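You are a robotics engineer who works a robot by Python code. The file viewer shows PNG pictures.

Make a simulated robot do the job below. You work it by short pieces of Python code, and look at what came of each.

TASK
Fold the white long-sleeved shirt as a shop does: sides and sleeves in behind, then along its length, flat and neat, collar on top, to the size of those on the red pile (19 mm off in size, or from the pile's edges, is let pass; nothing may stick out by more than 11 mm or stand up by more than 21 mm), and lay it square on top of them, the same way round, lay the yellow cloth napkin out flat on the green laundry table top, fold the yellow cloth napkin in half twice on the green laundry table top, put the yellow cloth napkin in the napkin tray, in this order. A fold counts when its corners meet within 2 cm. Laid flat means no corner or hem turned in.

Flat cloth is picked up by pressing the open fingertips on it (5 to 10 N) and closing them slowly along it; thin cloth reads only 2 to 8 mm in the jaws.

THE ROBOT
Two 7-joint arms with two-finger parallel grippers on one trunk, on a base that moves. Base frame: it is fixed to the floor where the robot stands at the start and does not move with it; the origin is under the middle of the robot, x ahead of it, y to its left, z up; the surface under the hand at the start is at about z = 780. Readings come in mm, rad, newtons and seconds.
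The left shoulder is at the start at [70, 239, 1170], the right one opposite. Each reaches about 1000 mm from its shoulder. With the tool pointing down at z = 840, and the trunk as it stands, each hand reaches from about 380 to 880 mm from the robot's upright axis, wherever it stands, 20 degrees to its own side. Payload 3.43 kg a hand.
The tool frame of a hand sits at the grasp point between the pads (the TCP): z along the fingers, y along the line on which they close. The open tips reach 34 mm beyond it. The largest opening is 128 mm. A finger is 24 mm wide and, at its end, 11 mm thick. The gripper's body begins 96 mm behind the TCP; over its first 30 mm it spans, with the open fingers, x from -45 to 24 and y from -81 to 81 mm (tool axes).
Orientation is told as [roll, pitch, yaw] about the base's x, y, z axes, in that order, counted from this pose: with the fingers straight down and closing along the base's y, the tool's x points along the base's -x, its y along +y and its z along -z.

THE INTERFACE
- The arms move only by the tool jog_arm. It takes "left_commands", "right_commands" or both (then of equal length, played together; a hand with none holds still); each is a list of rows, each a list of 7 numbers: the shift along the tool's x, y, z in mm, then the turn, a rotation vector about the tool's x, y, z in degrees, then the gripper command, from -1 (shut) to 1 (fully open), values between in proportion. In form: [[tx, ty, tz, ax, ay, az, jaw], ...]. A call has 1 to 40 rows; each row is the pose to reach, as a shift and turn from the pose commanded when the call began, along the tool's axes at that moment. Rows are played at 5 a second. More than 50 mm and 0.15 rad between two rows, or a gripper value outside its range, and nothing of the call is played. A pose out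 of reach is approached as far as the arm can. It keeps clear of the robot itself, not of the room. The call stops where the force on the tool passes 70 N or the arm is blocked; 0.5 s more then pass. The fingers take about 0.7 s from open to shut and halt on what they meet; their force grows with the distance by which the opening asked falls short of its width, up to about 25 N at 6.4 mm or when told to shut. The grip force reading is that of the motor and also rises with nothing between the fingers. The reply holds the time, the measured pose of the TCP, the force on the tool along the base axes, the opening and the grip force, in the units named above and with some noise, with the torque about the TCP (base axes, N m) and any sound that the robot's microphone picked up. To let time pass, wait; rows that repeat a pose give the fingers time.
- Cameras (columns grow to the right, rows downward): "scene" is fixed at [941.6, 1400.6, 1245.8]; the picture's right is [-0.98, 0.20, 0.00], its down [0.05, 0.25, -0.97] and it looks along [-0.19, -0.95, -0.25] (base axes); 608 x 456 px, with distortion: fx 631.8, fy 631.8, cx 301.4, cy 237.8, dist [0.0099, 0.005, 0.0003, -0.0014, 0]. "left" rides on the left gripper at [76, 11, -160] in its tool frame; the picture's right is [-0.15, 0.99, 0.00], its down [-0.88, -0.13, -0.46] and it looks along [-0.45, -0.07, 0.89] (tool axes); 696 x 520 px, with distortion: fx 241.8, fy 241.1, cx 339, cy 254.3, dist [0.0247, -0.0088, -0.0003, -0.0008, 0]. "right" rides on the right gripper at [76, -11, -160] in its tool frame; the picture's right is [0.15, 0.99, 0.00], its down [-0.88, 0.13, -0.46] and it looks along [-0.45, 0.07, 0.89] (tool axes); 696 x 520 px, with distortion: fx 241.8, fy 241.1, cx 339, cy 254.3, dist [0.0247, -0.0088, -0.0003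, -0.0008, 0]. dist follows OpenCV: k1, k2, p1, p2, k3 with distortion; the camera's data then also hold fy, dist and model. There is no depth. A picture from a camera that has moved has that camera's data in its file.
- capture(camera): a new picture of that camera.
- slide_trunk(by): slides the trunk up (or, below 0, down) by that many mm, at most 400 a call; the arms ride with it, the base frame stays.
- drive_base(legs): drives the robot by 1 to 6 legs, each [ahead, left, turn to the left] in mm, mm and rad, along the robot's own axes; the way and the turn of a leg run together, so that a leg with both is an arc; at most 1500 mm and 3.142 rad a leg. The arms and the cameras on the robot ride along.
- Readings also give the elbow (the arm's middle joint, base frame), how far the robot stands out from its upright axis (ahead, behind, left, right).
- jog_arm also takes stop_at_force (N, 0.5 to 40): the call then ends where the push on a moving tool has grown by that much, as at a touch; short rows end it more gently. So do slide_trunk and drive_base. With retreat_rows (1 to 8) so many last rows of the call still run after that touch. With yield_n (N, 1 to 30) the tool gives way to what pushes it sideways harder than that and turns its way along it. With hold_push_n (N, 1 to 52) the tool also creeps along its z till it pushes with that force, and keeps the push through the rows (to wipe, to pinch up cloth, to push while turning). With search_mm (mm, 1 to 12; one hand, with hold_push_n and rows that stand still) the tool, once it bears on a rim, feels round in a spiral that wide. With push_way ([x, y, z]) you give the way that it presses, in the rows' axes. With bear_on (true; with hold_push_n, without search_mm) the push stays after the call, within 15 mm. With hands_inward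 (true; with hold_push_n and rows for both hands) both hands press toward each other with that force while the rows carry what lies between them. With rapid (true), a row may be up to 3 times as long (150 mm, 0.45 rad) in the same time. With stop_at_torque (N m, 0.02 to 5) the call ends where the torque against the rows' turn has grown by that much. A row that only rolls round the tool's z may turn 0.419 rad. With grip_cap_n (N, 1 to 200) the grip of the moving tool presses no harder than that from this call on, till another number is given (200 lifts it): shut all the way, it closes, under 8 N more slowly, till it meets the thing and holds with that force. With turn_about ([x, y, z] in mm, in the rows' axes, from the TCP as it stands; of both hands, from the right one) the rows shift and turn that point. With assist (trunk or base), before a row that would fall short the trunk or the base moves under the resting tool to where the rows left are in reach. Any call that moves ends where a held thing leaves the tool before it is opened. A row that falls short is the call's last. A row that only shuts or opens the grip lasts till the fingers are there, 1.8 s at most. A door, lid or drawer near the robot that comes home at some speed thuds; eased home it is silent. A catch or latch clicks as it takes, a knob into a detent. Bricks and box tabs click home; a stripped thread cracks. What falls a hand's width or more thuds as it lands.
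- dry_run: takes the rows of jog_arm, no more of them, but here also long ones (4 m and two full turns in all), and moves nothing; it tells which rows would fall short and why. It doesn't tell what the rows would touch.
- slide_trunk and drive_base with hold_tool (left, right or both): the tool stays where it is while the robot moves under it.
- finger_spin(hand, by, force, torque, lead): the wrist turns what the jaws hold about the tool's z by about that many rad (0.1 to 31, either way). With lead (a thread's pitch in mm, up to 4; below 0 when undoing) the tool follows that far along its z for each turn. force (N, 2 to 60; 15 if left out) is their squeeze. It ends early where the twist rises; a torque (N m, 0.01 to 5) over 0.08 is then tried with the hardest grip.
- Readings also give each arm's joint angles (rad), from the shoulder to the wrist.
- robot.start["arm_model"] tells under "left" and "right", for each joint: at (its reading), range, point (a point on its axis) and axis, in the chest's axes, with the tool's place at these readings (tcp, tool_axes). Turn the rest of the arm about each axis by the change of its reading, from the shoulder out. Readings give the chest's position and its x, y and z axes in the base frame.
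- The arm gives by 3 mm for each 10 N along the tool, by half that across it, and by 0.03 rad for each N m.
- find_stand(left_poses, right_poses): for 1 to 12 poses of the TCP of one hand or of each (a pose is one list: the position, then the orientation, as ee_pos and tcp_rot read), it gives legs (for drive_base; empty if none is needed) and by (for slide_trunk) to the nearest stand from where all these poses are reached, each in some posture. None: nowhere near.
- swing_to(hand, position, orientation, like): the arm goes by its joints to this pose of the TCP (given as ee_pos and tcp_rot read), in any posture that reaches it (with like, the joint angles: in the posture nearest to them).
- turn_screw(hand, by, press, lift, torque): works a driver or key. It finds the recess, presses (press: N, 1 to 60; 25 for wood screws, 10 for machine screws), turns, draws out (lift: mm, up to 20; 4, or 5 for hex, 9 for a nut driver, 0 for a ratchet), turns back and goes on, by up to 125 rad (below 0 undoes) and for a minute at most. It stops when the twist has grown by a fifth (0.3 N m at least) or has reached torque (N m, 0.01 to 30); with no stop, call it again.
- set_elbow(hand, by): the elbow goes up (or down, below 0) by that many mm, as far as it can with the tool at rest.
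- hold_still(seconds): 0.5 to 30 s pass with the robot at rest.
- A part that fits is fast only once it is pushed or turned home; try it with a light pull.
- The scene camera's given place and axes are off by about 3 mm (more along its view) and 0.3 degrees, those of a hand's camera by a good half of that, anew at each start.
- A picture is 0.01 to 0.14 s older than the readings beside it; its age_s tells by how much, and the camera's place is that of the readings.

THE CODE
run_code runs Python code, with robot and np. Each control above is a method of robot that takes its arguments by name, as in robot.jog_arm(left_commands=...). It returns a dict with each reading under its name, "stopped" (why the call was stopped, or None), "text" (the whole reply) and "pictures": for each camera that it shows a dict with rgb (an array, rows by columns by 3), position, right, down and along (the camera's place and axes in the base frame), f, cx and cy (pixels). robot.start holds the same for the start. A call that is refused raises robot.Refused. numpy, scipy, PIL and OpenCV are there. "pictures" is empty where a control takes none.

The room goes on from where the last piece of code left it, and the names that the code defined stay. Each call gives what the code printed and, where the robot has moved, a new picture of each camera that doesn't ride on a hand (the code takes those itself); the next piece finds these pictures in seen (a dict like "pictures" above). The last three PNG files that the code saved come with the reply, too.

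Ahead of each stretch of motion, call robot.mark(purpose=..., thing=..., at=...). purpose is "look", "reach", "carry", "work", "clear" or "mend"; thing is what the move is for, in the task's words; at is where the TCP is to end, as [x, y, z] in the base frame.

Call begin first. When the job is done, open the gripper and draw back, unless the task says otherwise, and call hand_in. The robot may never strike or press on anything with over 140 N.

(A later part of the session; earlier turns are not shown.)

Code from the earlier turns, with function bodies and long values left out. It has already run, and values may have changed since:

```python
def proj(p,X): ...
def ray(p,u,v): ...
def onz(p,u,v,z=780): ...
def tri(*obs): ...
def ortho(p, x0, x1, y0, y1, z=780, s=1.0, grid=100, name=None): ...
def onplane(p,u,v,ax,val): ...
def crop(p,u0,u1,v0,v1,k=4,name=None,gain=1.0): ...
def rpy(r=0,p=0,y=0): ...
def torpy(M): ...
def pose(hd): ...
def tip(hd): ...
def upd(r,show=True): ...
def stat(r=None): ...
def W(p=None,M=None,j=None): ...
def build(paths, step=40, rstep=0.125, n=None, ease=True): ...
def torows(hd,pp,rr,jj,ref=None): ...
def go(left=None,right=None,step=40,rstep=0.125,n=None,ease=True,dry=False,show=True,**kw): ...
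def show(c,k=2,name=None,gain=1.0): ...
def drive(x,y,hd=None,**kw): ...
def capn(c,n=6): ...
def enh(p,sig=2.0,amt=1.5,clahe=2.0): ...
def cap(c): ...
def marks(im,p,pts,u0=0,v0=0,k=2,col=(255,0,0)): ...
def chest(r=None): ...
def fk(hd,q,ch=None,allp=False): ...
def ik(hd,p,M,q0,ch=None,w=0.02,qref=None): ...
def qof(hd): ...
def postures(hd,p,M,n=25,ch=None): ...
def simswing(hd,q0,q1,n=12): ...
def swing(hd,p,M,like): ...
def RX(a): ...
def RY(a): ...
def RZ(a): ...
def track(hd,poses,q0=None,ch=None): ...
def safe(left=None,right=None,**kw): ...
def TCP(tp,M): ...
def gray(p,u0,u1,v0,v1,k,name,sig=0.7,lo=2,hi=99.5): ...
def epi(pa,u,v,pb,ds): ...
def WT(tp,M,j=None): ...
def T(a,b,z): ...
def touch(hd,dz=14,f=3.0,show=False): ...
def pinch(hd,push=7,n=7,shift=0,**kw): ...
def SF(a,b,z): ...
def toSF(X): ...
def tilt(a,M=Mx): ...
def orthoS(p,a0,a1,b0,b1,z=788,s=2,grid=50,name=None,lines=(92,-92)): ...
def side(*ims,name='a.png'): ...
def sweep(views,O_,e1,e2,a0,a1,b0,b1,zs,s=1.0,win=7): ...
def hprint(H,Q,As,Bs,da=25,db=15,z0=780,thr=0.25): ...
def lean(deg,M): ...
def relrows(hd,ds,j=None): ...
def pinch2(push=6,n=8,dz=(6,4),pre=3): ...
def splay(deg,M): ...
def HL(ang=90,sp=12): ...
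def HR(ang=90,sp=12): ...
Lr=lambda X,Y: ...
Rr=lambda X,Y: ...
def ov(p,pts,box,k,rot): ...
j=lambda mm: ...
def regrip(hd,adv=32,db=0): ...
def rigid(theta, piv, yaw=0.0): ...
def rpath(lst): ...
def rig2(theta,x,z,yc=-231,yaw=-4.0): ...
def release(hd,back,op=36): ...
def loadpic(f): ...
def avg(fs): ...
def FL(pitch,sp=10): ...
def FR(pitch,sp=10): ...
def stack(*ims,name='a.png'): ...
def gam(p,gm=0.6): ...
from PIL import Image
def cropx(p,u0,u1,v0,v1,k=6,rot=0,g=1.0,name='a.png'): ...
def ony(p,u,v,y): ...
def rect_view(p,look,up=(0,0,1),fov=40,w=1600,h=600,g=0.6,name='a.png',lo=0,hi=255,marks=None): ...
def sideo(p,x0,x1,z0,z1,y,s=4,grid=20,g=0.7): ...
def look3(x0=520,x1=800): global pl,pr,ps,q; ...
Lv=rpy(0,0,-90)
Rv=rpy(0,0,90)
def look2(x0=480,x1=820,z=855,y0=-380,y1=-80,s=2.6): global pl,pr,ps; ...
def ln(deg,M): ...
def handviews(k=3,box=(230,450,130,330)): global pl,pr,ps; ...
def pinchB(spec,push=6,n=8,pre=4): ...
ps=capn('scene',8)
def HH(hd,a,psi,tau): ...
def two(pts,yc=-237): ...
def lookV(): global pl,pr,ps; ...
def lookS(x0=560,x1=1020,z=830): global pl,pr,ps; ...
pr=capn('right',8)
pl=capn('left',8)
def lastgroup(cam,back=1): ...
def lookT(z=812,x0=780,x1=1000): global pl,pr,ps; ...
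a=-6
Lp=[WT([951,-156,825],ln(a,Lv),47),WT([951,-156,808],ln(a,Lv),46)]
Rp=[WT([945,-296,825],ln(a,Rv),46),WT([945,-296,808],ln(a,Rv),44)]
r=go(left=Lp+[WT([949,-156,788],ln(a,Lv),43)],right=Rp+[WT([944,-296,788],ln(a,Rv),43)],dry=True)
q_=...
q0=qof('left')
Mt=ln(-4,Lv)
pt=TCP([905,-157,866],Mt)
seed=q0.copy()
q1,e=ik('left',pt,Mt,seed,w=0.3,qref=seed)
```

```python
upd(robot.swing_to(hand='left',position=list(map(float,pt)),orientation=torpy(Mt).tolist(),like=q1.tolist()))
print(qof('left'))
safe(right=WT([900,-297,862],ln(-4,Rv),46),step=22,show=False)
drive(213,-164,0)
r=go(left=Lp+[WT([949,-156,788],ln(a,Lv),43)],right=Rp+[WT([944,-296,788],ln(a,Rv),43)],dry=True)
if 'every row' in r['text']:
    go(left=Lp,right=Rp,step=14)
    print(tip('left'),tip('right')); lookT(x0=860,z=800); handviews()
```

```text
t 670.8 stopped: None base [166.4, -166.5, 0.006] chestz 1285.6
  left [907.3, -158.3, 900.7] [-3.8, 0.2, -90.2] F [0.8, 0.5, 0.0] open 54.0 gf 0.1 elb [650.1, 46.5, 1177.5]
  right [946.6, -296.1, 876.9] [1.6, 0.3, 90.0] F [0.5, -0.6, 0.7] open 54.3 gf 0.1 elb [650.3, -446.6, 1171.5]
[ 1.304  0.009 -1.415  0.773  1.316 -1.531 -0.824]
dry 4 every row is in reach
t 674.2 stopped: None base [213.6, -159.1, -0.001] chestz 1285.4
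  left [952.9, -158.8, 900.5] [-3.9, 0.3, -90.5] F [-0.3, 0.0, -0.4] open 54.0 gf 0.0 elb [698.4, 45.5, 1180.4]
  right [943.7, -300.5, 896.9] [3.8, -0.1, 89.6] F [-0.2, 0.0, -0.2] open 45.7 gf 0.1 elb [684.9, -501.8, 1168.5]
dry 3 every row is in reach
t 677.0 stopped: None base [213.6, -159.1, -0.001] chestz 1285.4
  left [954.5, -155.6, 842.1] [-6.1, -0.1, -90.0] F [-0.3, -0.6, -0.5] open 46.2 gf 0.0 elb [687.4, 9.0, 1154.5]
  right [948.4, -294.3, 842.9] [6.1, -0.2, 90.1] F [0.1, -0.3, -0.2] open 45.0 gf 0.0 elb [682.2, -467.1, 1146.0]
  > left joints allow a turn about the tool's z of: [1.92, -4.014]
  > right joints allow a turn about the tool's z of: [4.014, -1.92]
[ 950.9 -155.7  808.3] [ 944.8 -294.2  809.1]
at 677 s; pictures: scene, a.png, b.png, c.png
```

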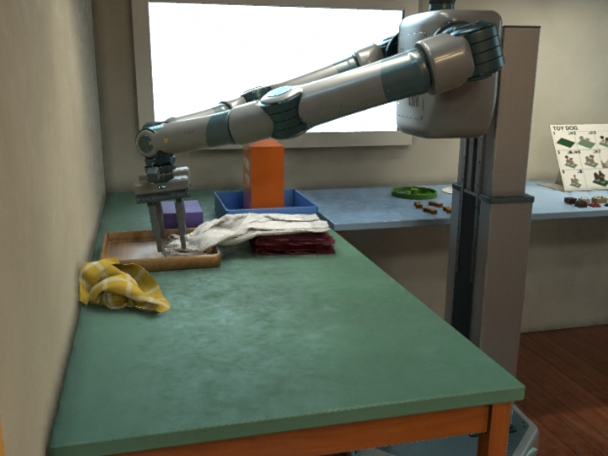

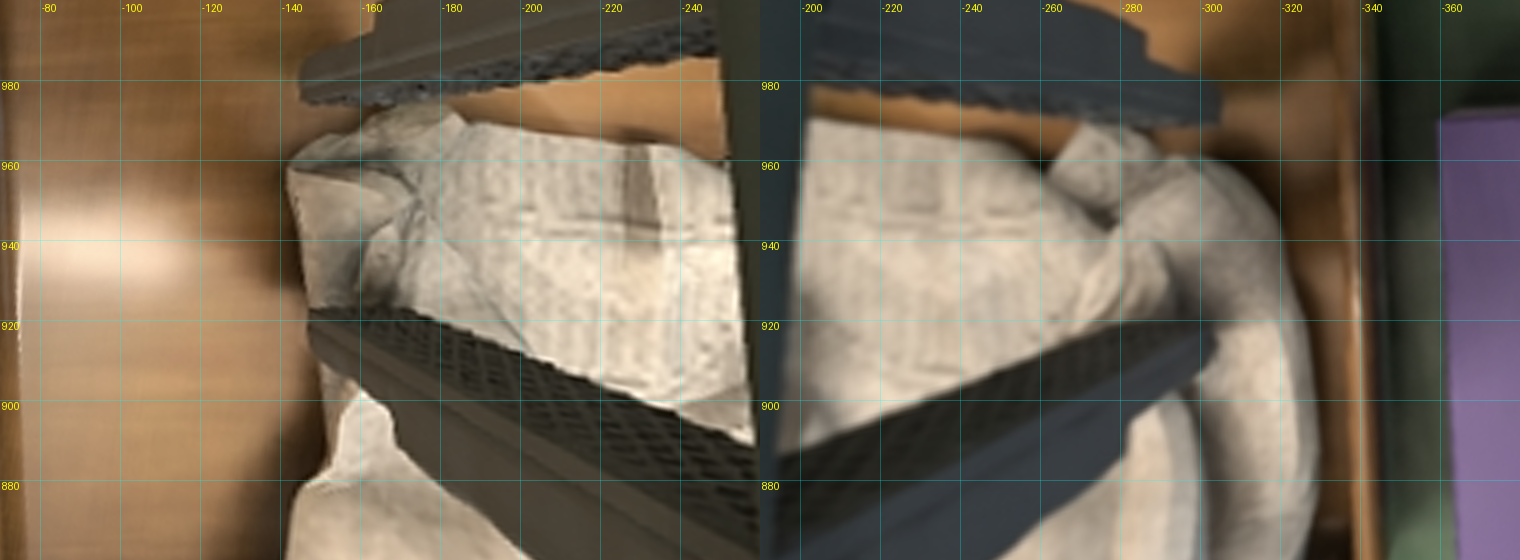

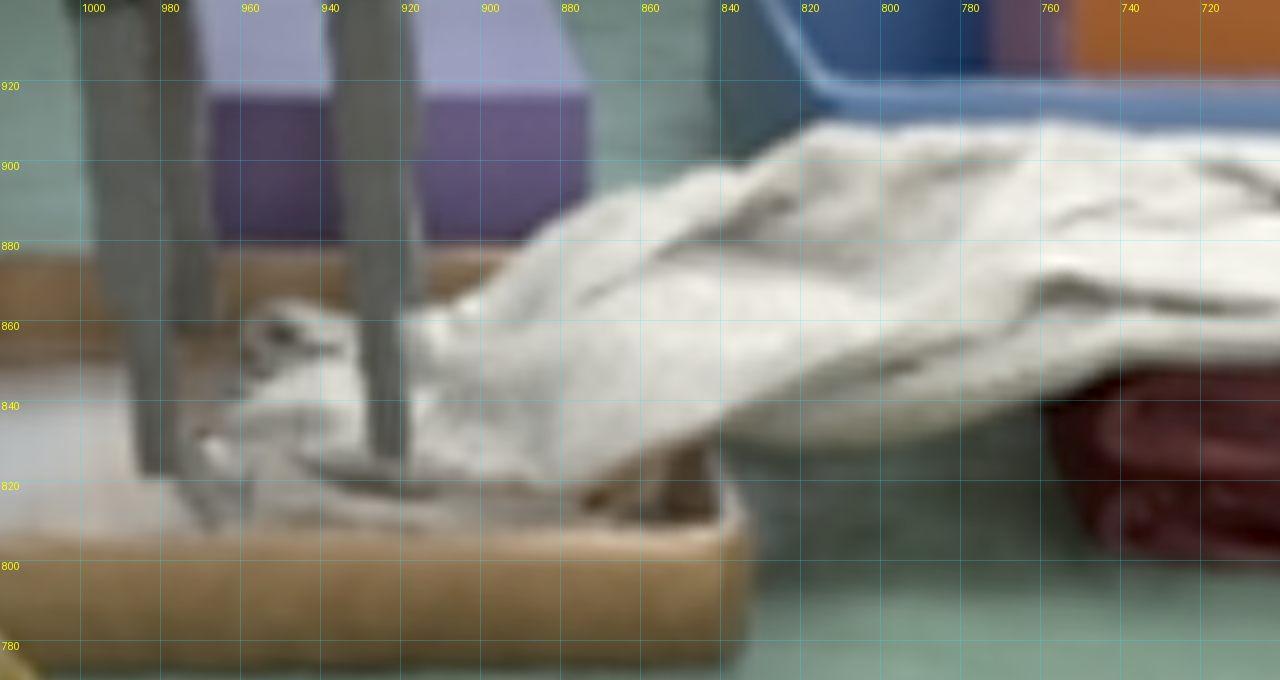

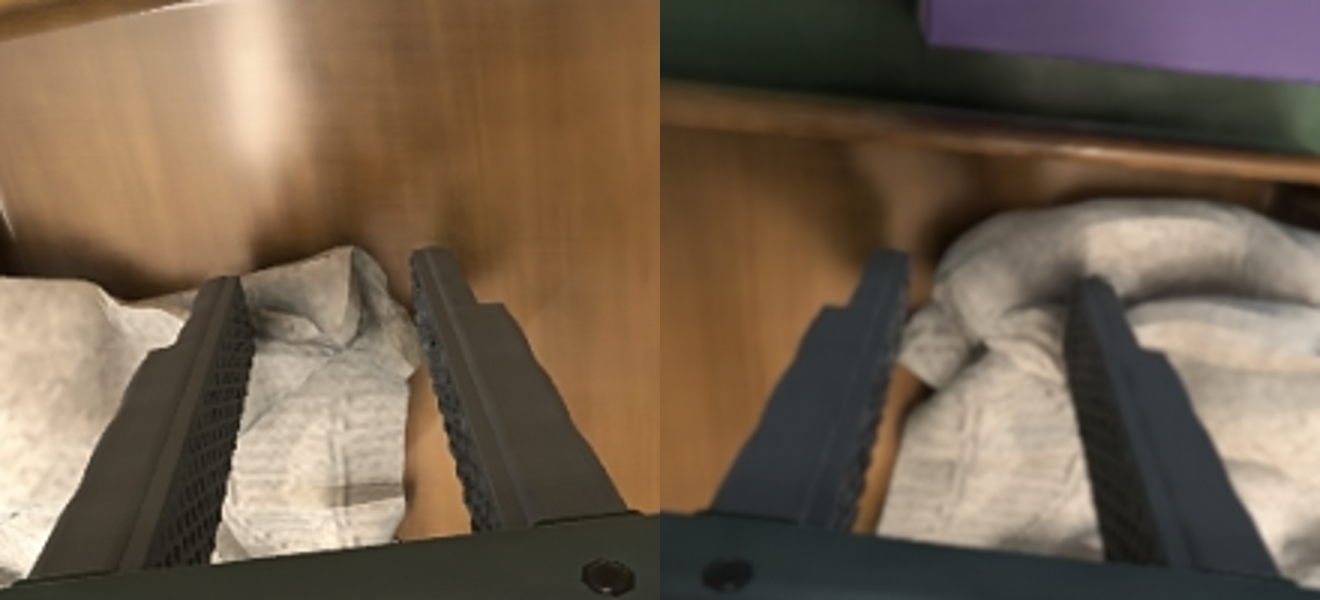

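```python
r=pinchB({'left':(0,15,-11),'right':(0,15,11)},push=6,n=9)
print(tip('left'),tip('right')); lookT(x0=780,z=800); handviews()
```

```text
t 680.3 stopped: None base [213.6, -159.1, -0.001] chestz 1285.5
  left [941.7, -155.9, 824.8] [-6.1, -0.4, -90.2] F [1.8, 1.0, 5.1] open 6.8 gf 12.3 elb [682.3, 21.9, 1141.4]
  right [936.8, -294.0, 826.1] [5.9, -0.3, 90.2] F [1.1, 0.8, 5.9] open 6.6 gf 11.8 elb [677.3, -471.7, 1131.6]
  > left joints allow a turn about the tool's z of: [2.094, -4.014]
  > right joints allow a turn about the tool's z of: [4.014, -2.094]
[ 938.1 -156.1  791. ] [ 933.3 -293.8  792.3]
at 680 s; pictures: scene, a.png, b.png, c.png
```

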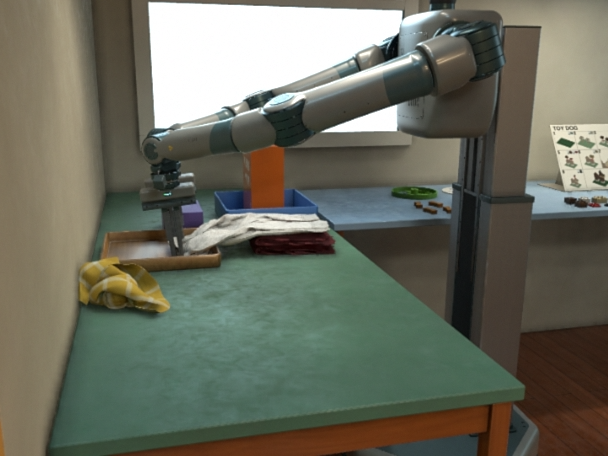

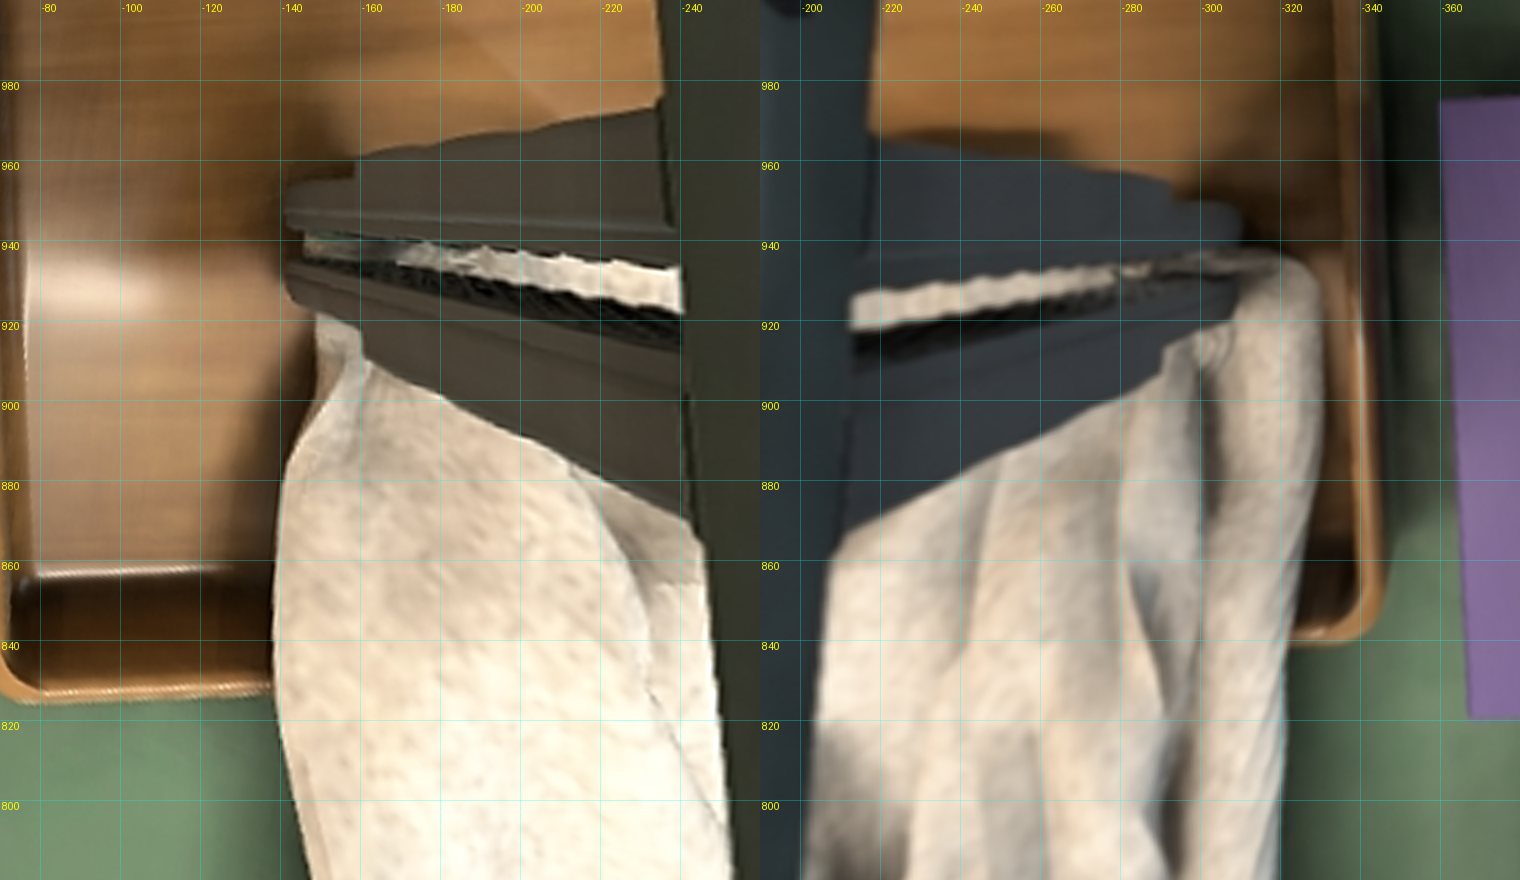

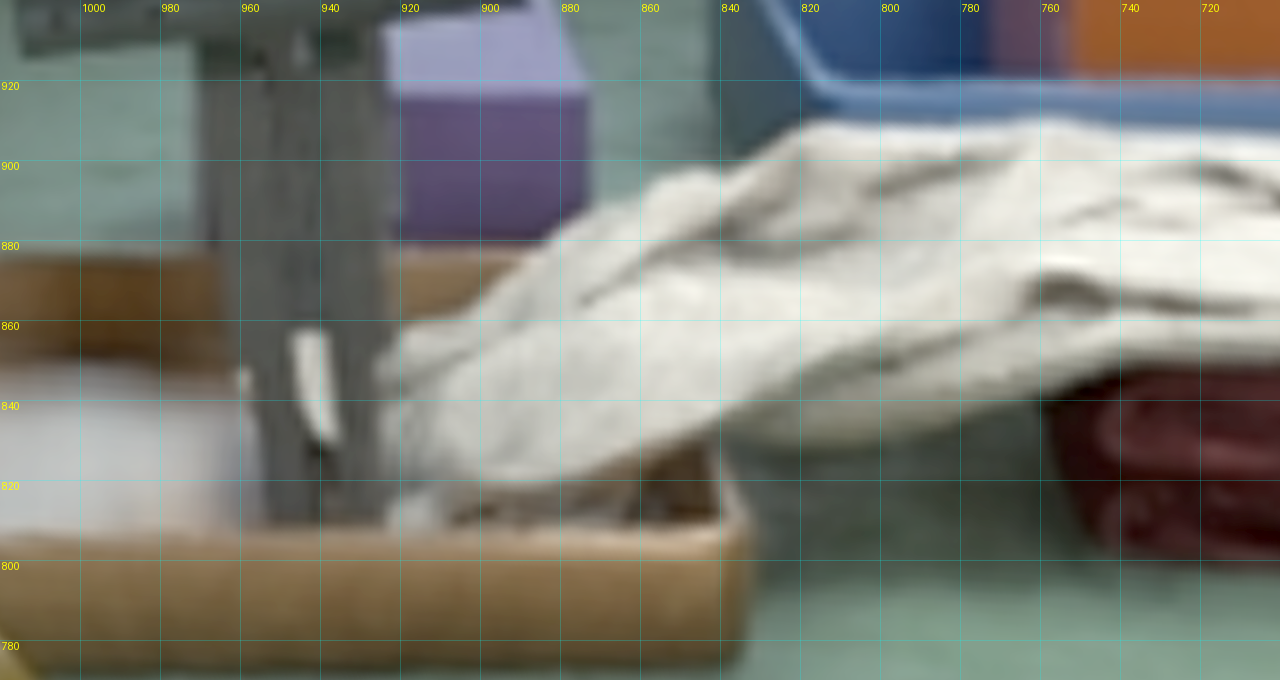

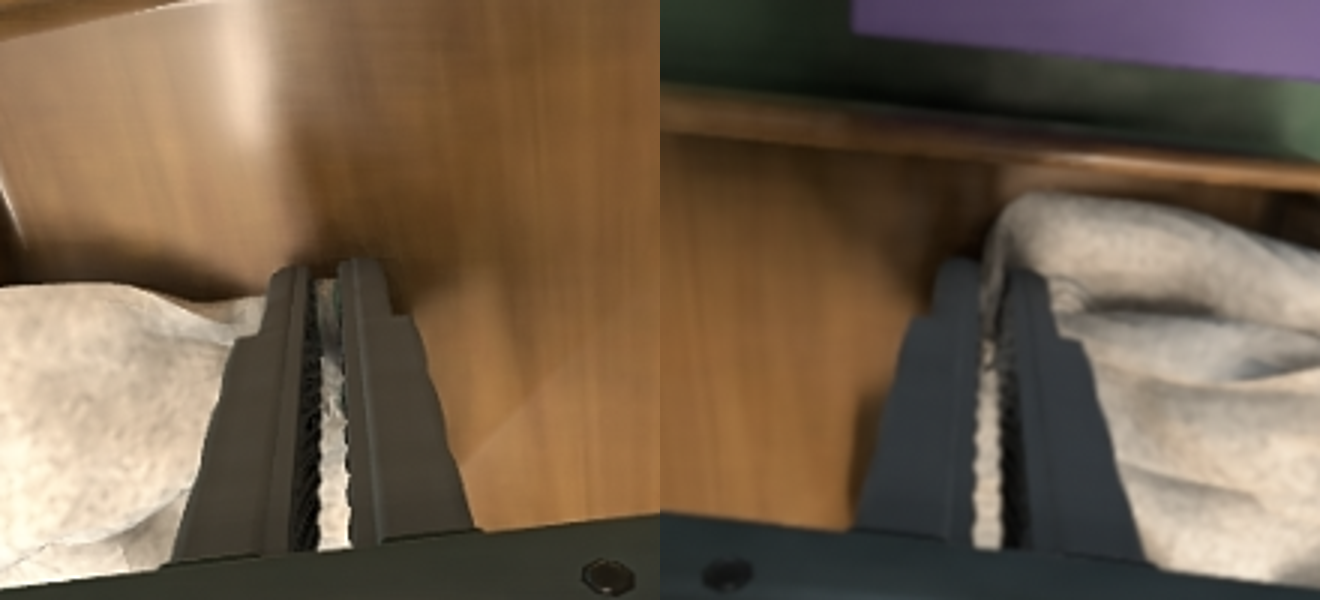

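```python
robot.mark(purpose='work',thing='white long-sleeved shirt',at=[746,-153,1075])
pts=[(936,812,-6),(925,870,-5),(886,953,-3),(822,1010,0),(765,1034,0),(748,1040,0)]
ys=[(-156,-294),(-156,-294),(-155,-294),(-154,-294),(-153,-294),(-153,-294)]
safe(left=[WT([x+1,y[0],z],ln(a,Lv),0) for (x,z,a),y in zip(pts,ys)],right=[WT([x-2,y[1],z],ln(a,Rv),0) for (x,z,a),y in zip(pts,ys)],step=18)
print(tip('left'),tip('right'))
def lookV():
    global pl,pr,ps
    pr=capn('right',6); ps=capn('scene',8); pl=capn('left',6)
    sideo(ps,500,860,770,1100,-133,s=3).save('b.png')
    side(ortho(pl,500,820,-380,-80,z=845,s=2.6,grid=20),ortho(pr,500,820,-380,-80,z=845,s=2.6,grid=20),name='a.png')
lookV()
```

```text
dry 20 every row is in reach
t 685.5 stopped: None base [213.6, -159.1, -0.001] chestz 1291.1
  left [747.5, -153.1, 1071.3] [0.1, 0.3, -89.8] F [0.3, -0.1, -0.3] open 6.8 gf 11.0 elb [700.3, 178.2, 1259.5]
  right [745.5, -293.5, 1069.8] [0.1, 0.3, 89.9] F [-0.2, 0.2, 0.2] open 5.1 gf 25.4 elb [654.0, -613.8, 1254.9]
  > left joints allow a turn about the tool's z of: [2.967, -2.967]
  > right joints allow a turn about the tool's z of: [3.142, -2.793]
[ 747.5 -152.9 1037.3] [ 745.4 -293.7 1035.8]
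at 686 s; pictures: scene, b.png, a.png
```

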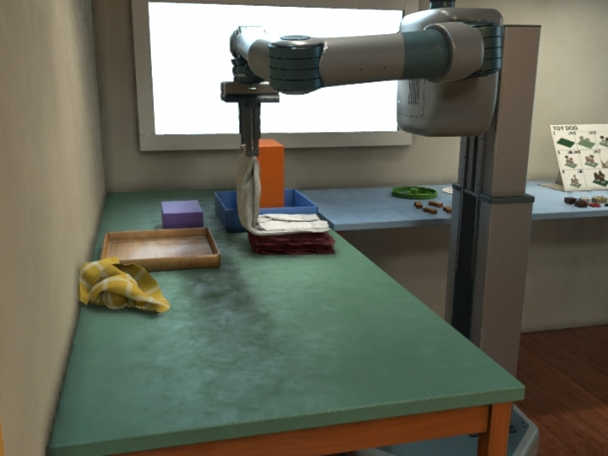

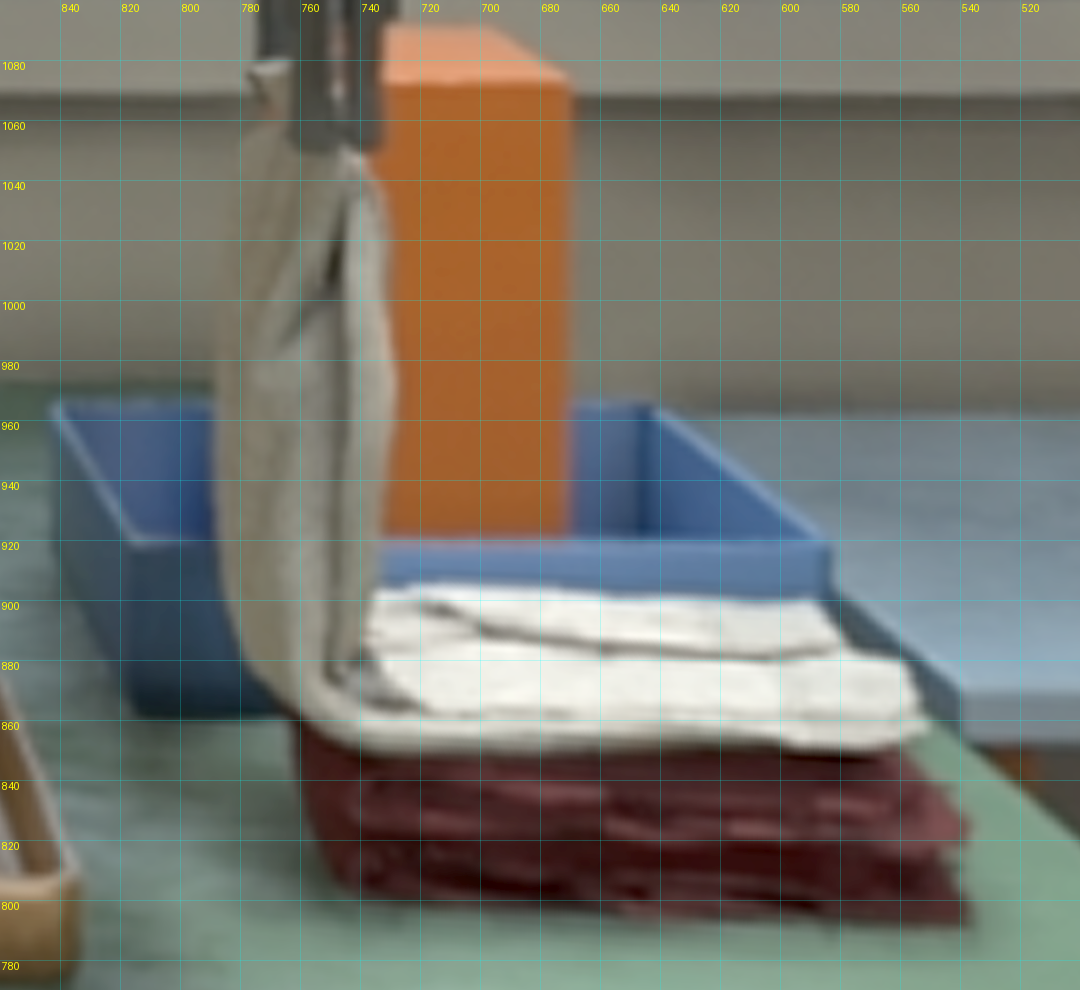

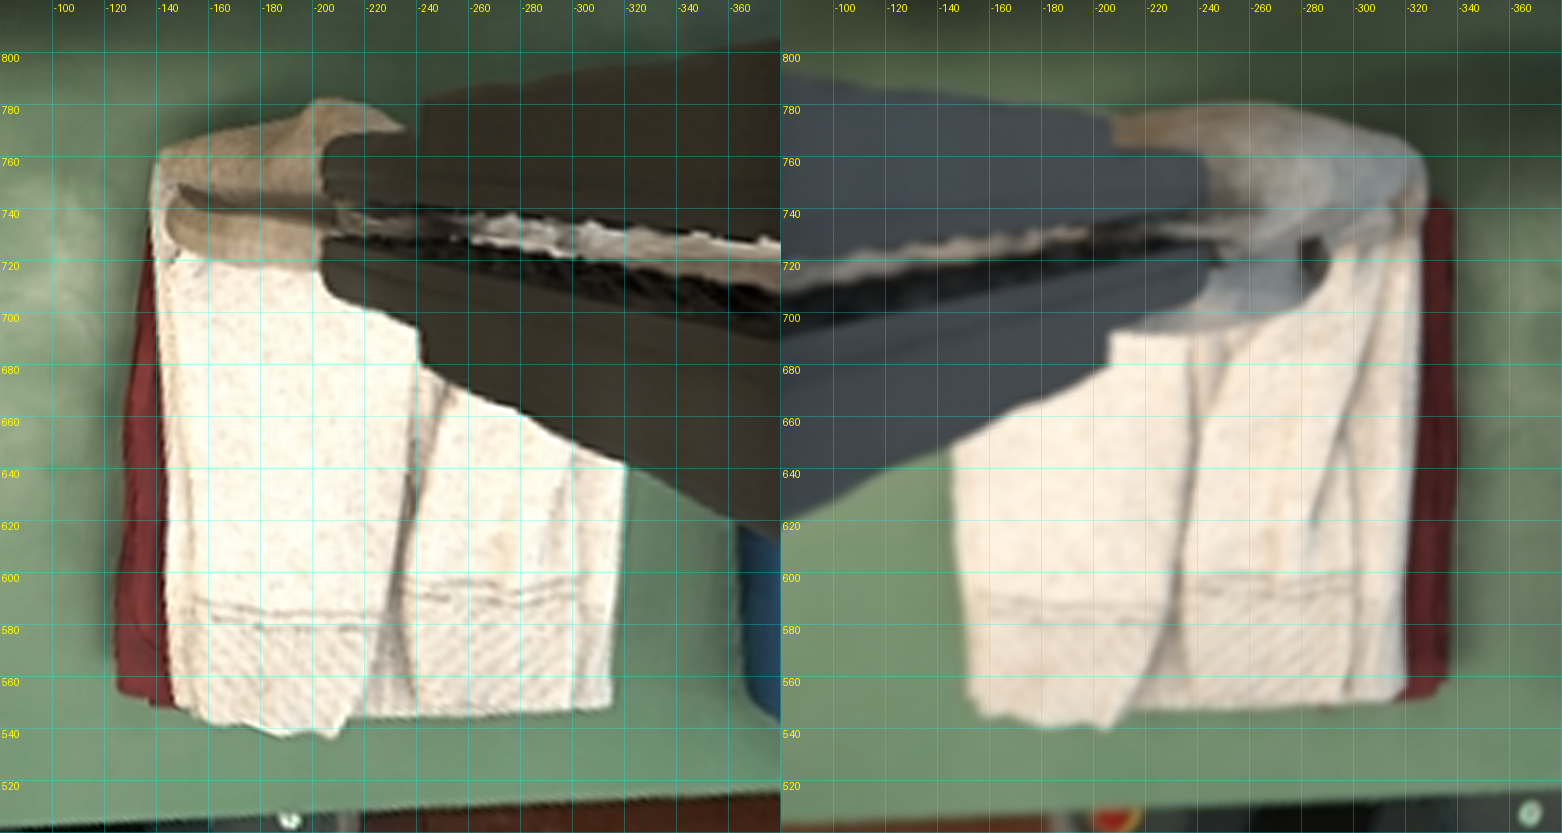

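```python
drive(10,-175,0,hold_tool='both')
print(tip('left'),tip('right'))
pts=[(702,1016,14),(652,970,28),(612,915,42),(594,884,50)]
Lp=[WT([x+1,-152,z],ln(a,Lv),0) for x,z,a in pts]; Rp=[WT([x-1,-294,z],ln(a,Rv),0) for x,z,a in pts]
r=go(left=Lp+[WT([583,-152,862],ln(60,Lv),0),WT([530,-152,885],ln(60,Lv),30)],right=Rp+[WT([581,-294,862],ln(60,Rv),0),WT([530,-294,885],ln(60,Rv),30)],dry=True)
```

```text
t 690.4 stopped: None base [14.1, -178.6, 0.002] chestz 1291.4
  left [751.6, -150.5, 1070.4] [0.1, 0.2, -89.7] F [0.0, 1.2, -0.3] open 6.8 gf 11.3 elb [508.3, 90.7, 1274.4]
  right [749.2, -292.5, 1069.4] [0.1, 0.5, 89.9] F [-0.1, 0.4, -0.1] open 5.1 gf 25.2 elb [500.2, -520.9, 1275.9]
[ 751.6 -150.4 1036.4] [ 749.2 -292.8 1035.4]
dry 11 every row is in reach
at 691 s; pictures: scene
```

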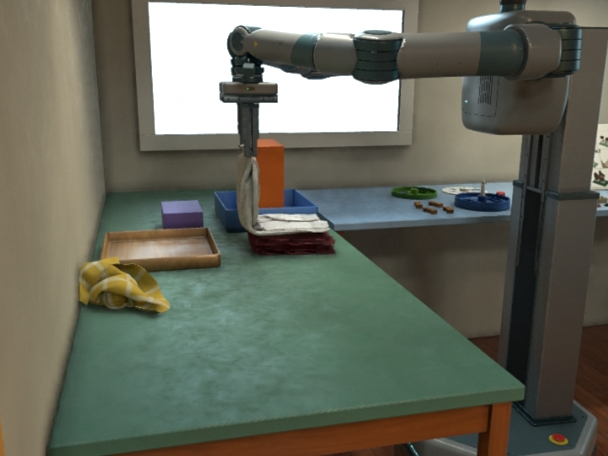

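```python
robot.mark(purpose='work',thing='white long-sleeved shirt',at=[568,-152,906])
go(left=Lp,right=Rp,step=16)
print(tip('left'),tip('right'))
look2(490,800,z=855,s=2.6)
```

```text
t 694.6 stopped: None base [14.2, -178.6, 0.002] chestz 1291.0
  left [569.8, -152.9, 905.3] [49.9, -0.2, -89.7] F [-0.2, -0.1, 0.5] open 6.2 gf 9.9 elb [456.4, 176.4, 1114.1]
  right [565.7, -294.4, 904.4] [-49.8, -0.2, 89.8] F [0.1, 0.3, 0.4] open 4.6 gf 24.9 elb [411.1, -628.0, 1110.1]
  > left joints allow a turn about the tool's z of: [4.014, -4.014]
  > right joints allow a turn about the tool's z of: [4.363, -4.014]
[ 595.8 -152.8  883.4] [ 591.7 -294.4  882.5]
at 695 s; pictures: scene, b.png, a.png
```

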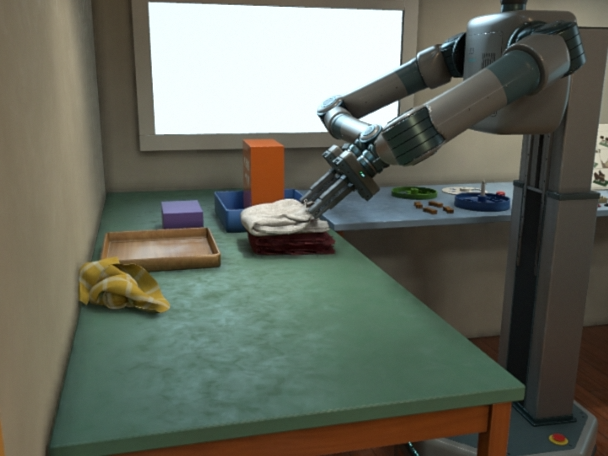

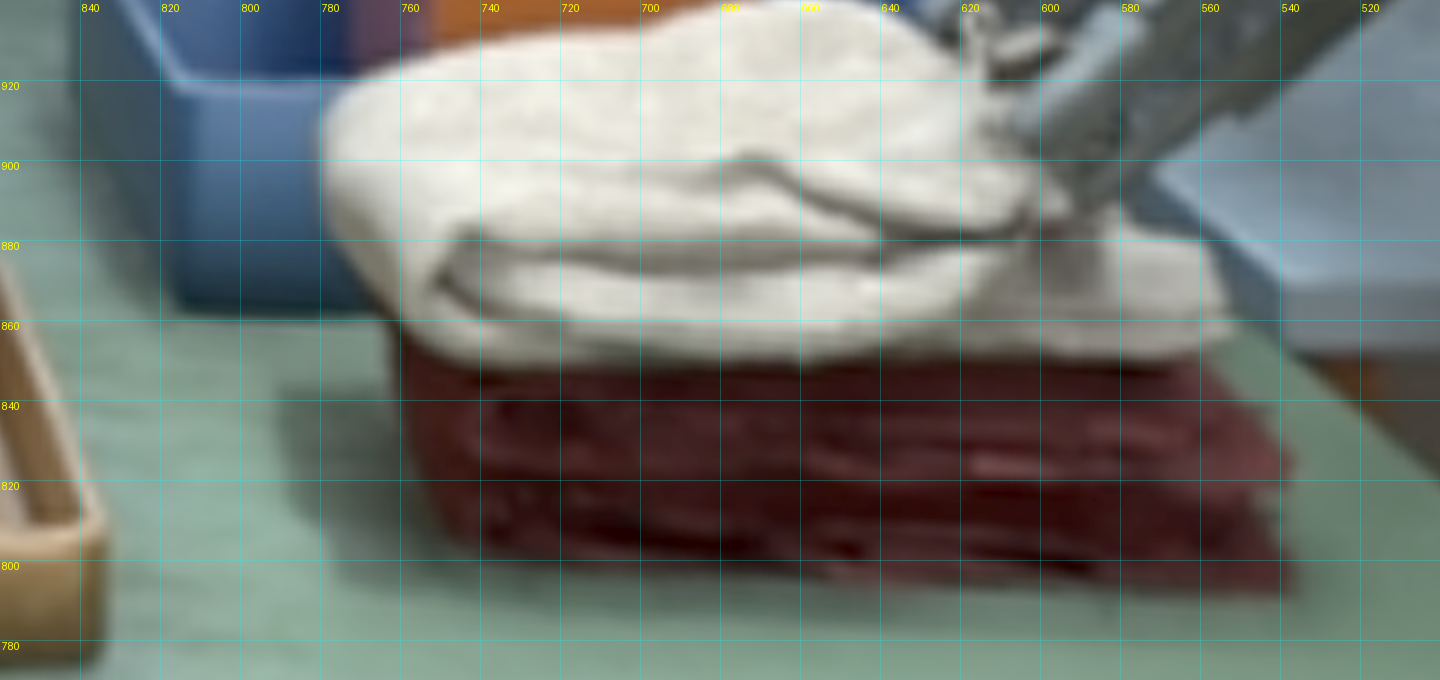

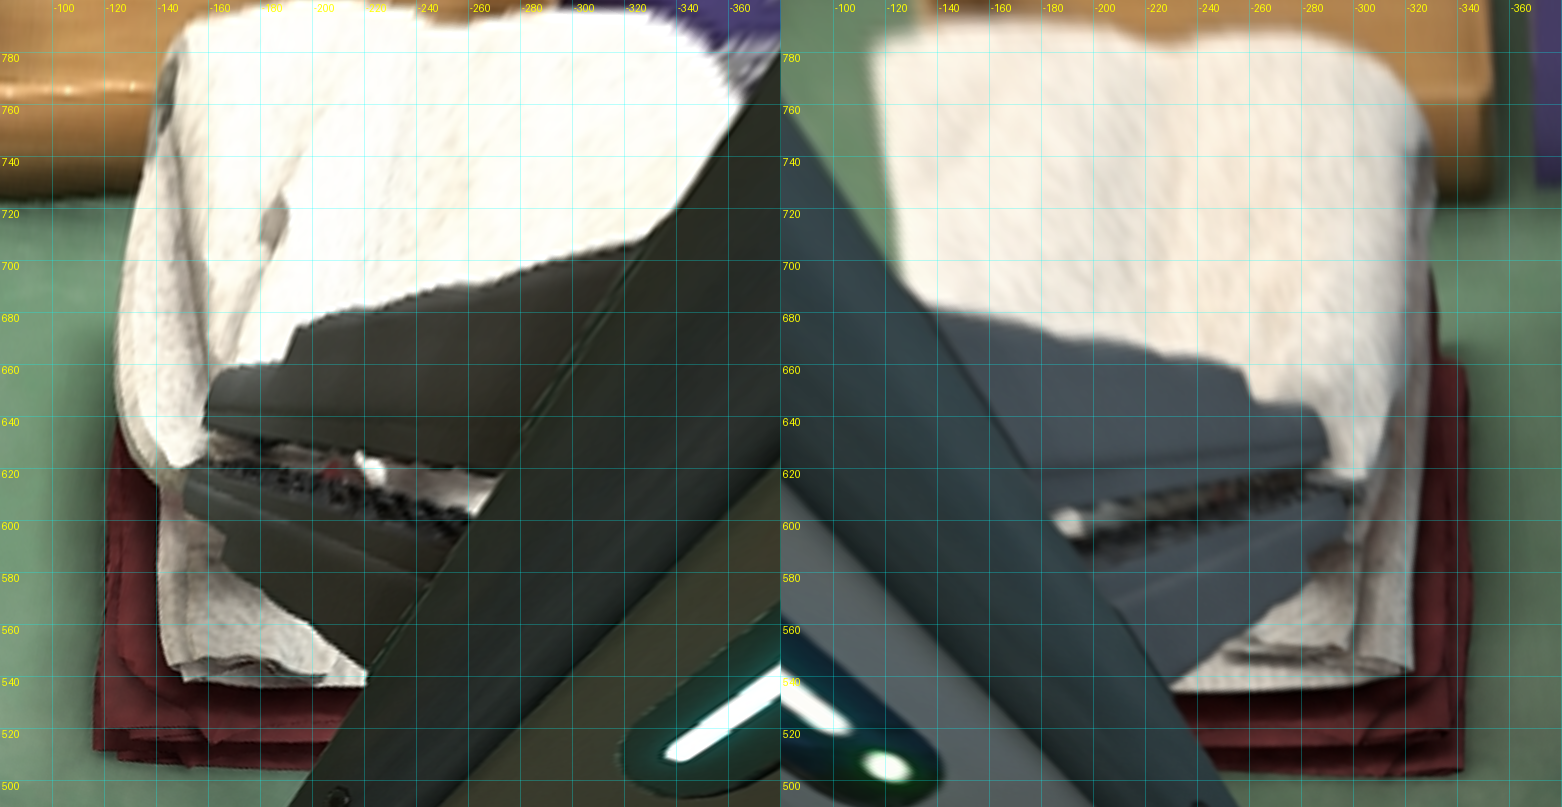

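```python
safe(left=[WT([589,-143,874],ln(56,Lv),0),WT([583,-141,865],ln(60,Lv),0)],right=[WT([587,-291,874],ln(56,Rv),0),WT([581,-291,865],ln(60,Rv),0)],step=8)
print(tip('left'),tip('right'))
look2(490,800,z=855,s=2.6); handviews(k=3,box=(220,460,150,330))
```

```text
dry 5 every row is in reach
t 697.0 stopped: None base [14.2, -178.6, 0.002] chestz 1291.1
  left [551.6, -139.6, 881.8] [60.3, 0.1, -90.1] F [1.0, -0.6, 0.6] open 6.2 gf 10.0 elb [443.2, 174.5, 1087.3]
  right [552.6, -290.1, 883.3] [-60.2, 0.0, 90.2] F [0.7, 0.4, 0.3] open 4.6 gf 24.5 elb [394.5, -616.7, 1076.6]
  > left joints allow a turn about the tool's z of: [4.014, -4.189]
  > right joints allow a turn about the tool's z of: [4.363, -3.84]
[ 581.1 -139.6  864.9] [ 582.1 -290.   866.4]
at 697 s; pictures: scene, b.png, a.png, c.png
```

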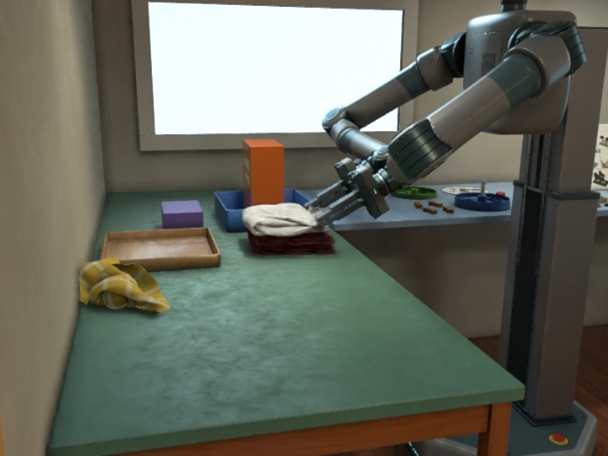

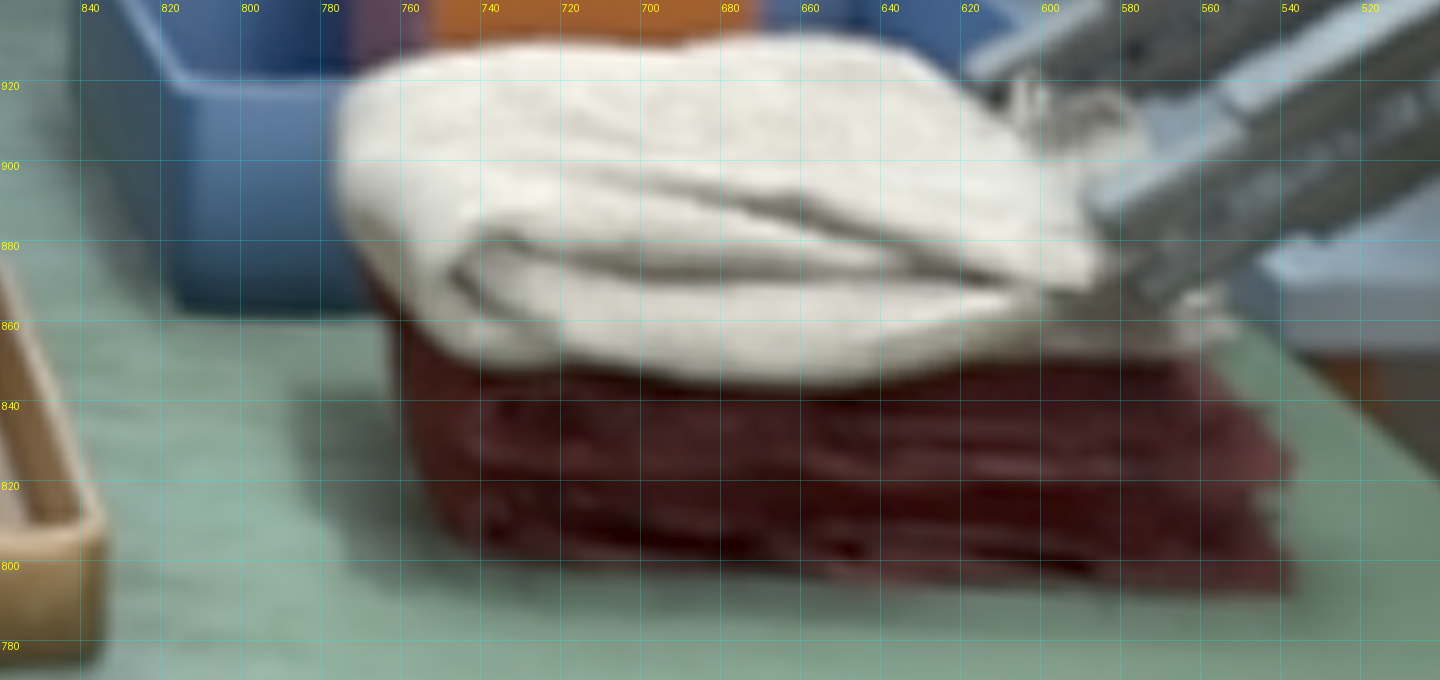

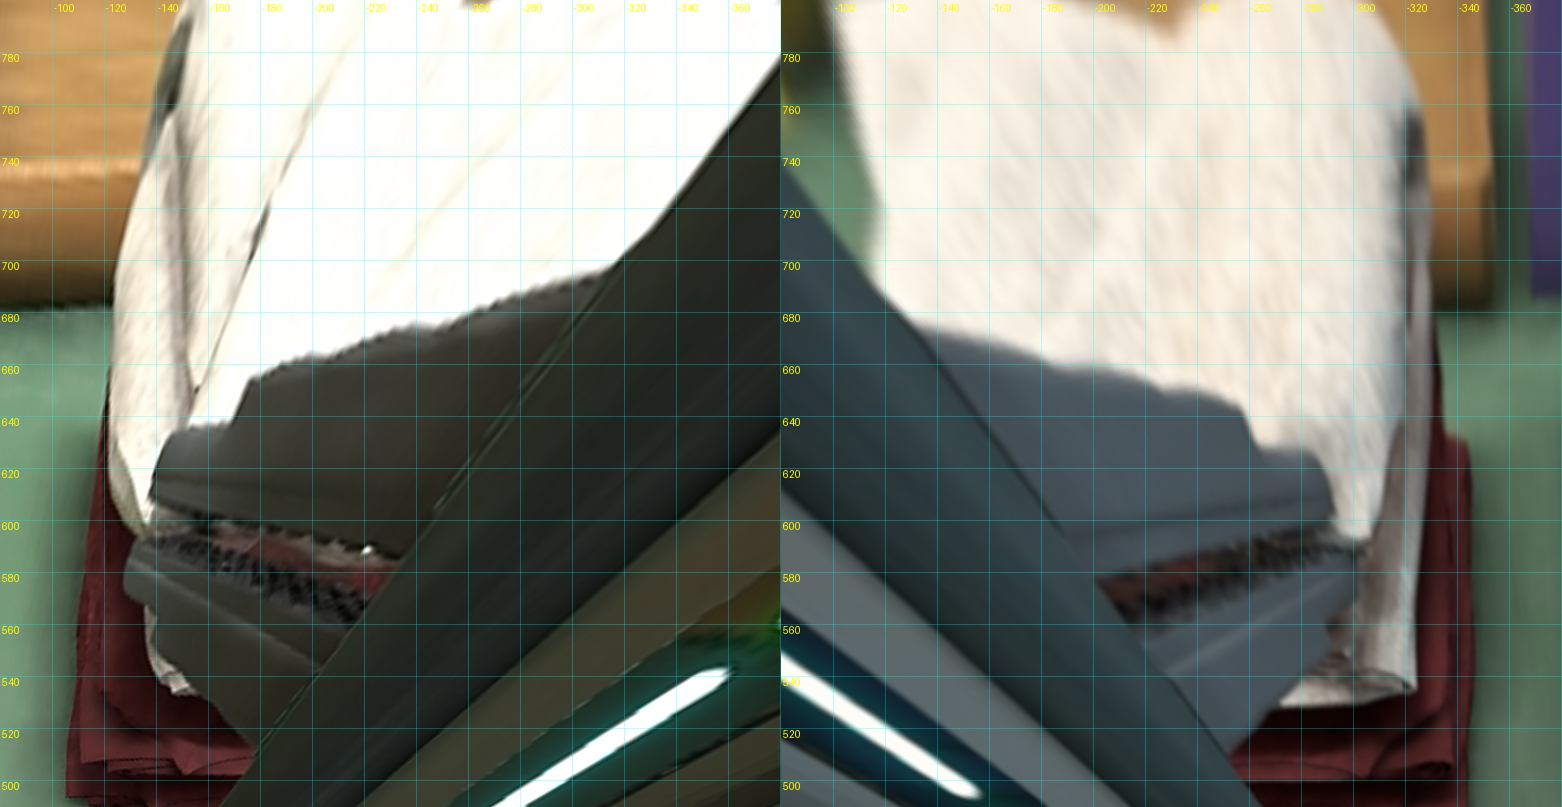

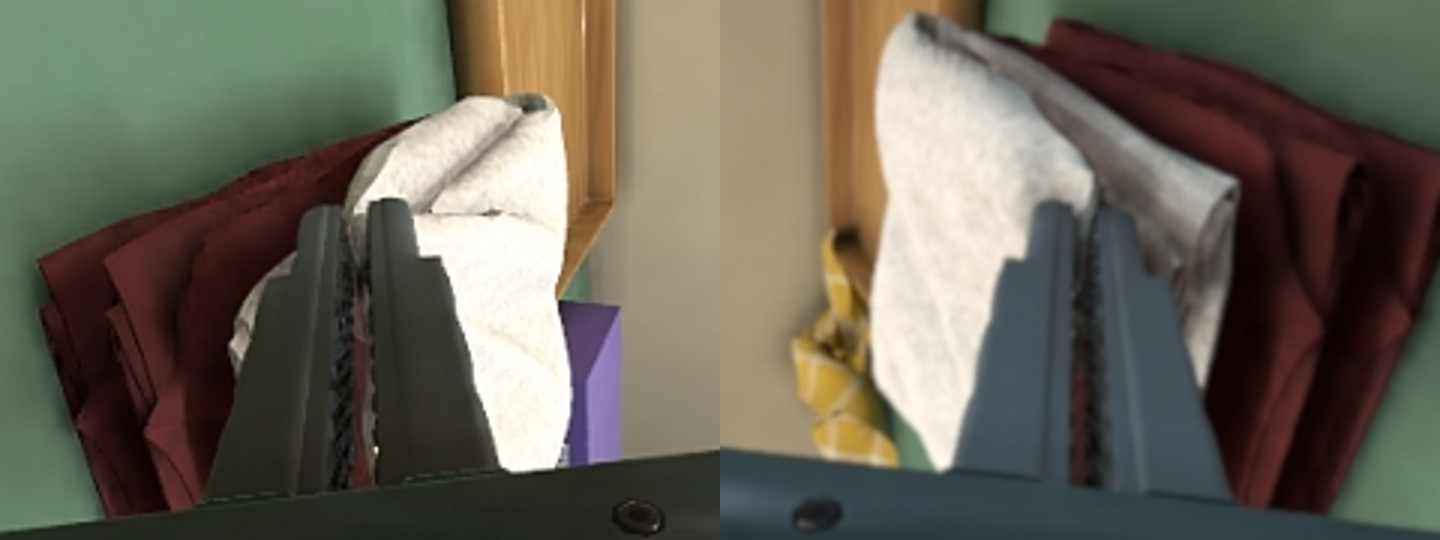

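```python
robot.mark(purpose='clear',thing='white long-sleeved shirt',at=[630,-110,1010])
def rel(hd,y):
    M=ln(60,Lv if hd=='left' else Rv); t=tip(hd); up=np.array([0.5,0,0.866]); 
    return [WT(t+up*9,M,26),WT(t+up*10+[-22,0,1],M,28),WT(t+up*10+[-52,0,4],M,28),WT(t+[-60,0,55],ln(48,Lv if hd=='left' else Rv),40),WT([580,y*0.7+t[1]*0.3,965],ln(20,Lv if hd=='left' else Rv),90),WT([640,y,975],Lv if hd=='left' else Rv,125)]
A=rel('left',-125); B=rel('right',-335)
r=go(left=A,right=B,dry=True)
if 'every row' in r['text']:
    go(left=A[:3],right=B[:3],step=9,show=False); go(left=A[3:],right=B[3:],step=30)
    look2(490,800,z=855,s=2.6)
```

```text
dry 12 every row is in reach
t 701.9 stopped: None base [14.1, -178.6, 0.002] chestz 1292.2
  left [639.0, -122.9, 1008.6] [0.0, 0.0, -89.9] F [-0.1, -0.2, -0.7] open 125.0 gf 0.0 elb [486.3, 172.2, 1201.4]
  right [640.3, -334.7, 1010.2] [0.1, 0.0, 90.4] F [-0.4, 0.1, 0.8] open 124.8 gf 0.1 elb [455.6, -618.9, 1208.7]
  > left joints allow a turn about the tool's z of: [2.618, -3.491]
  > right joints allow a turn about the tool's z of: [3.491, -2.443]
at 702 s; pictures: scene, b.png, a.png
```

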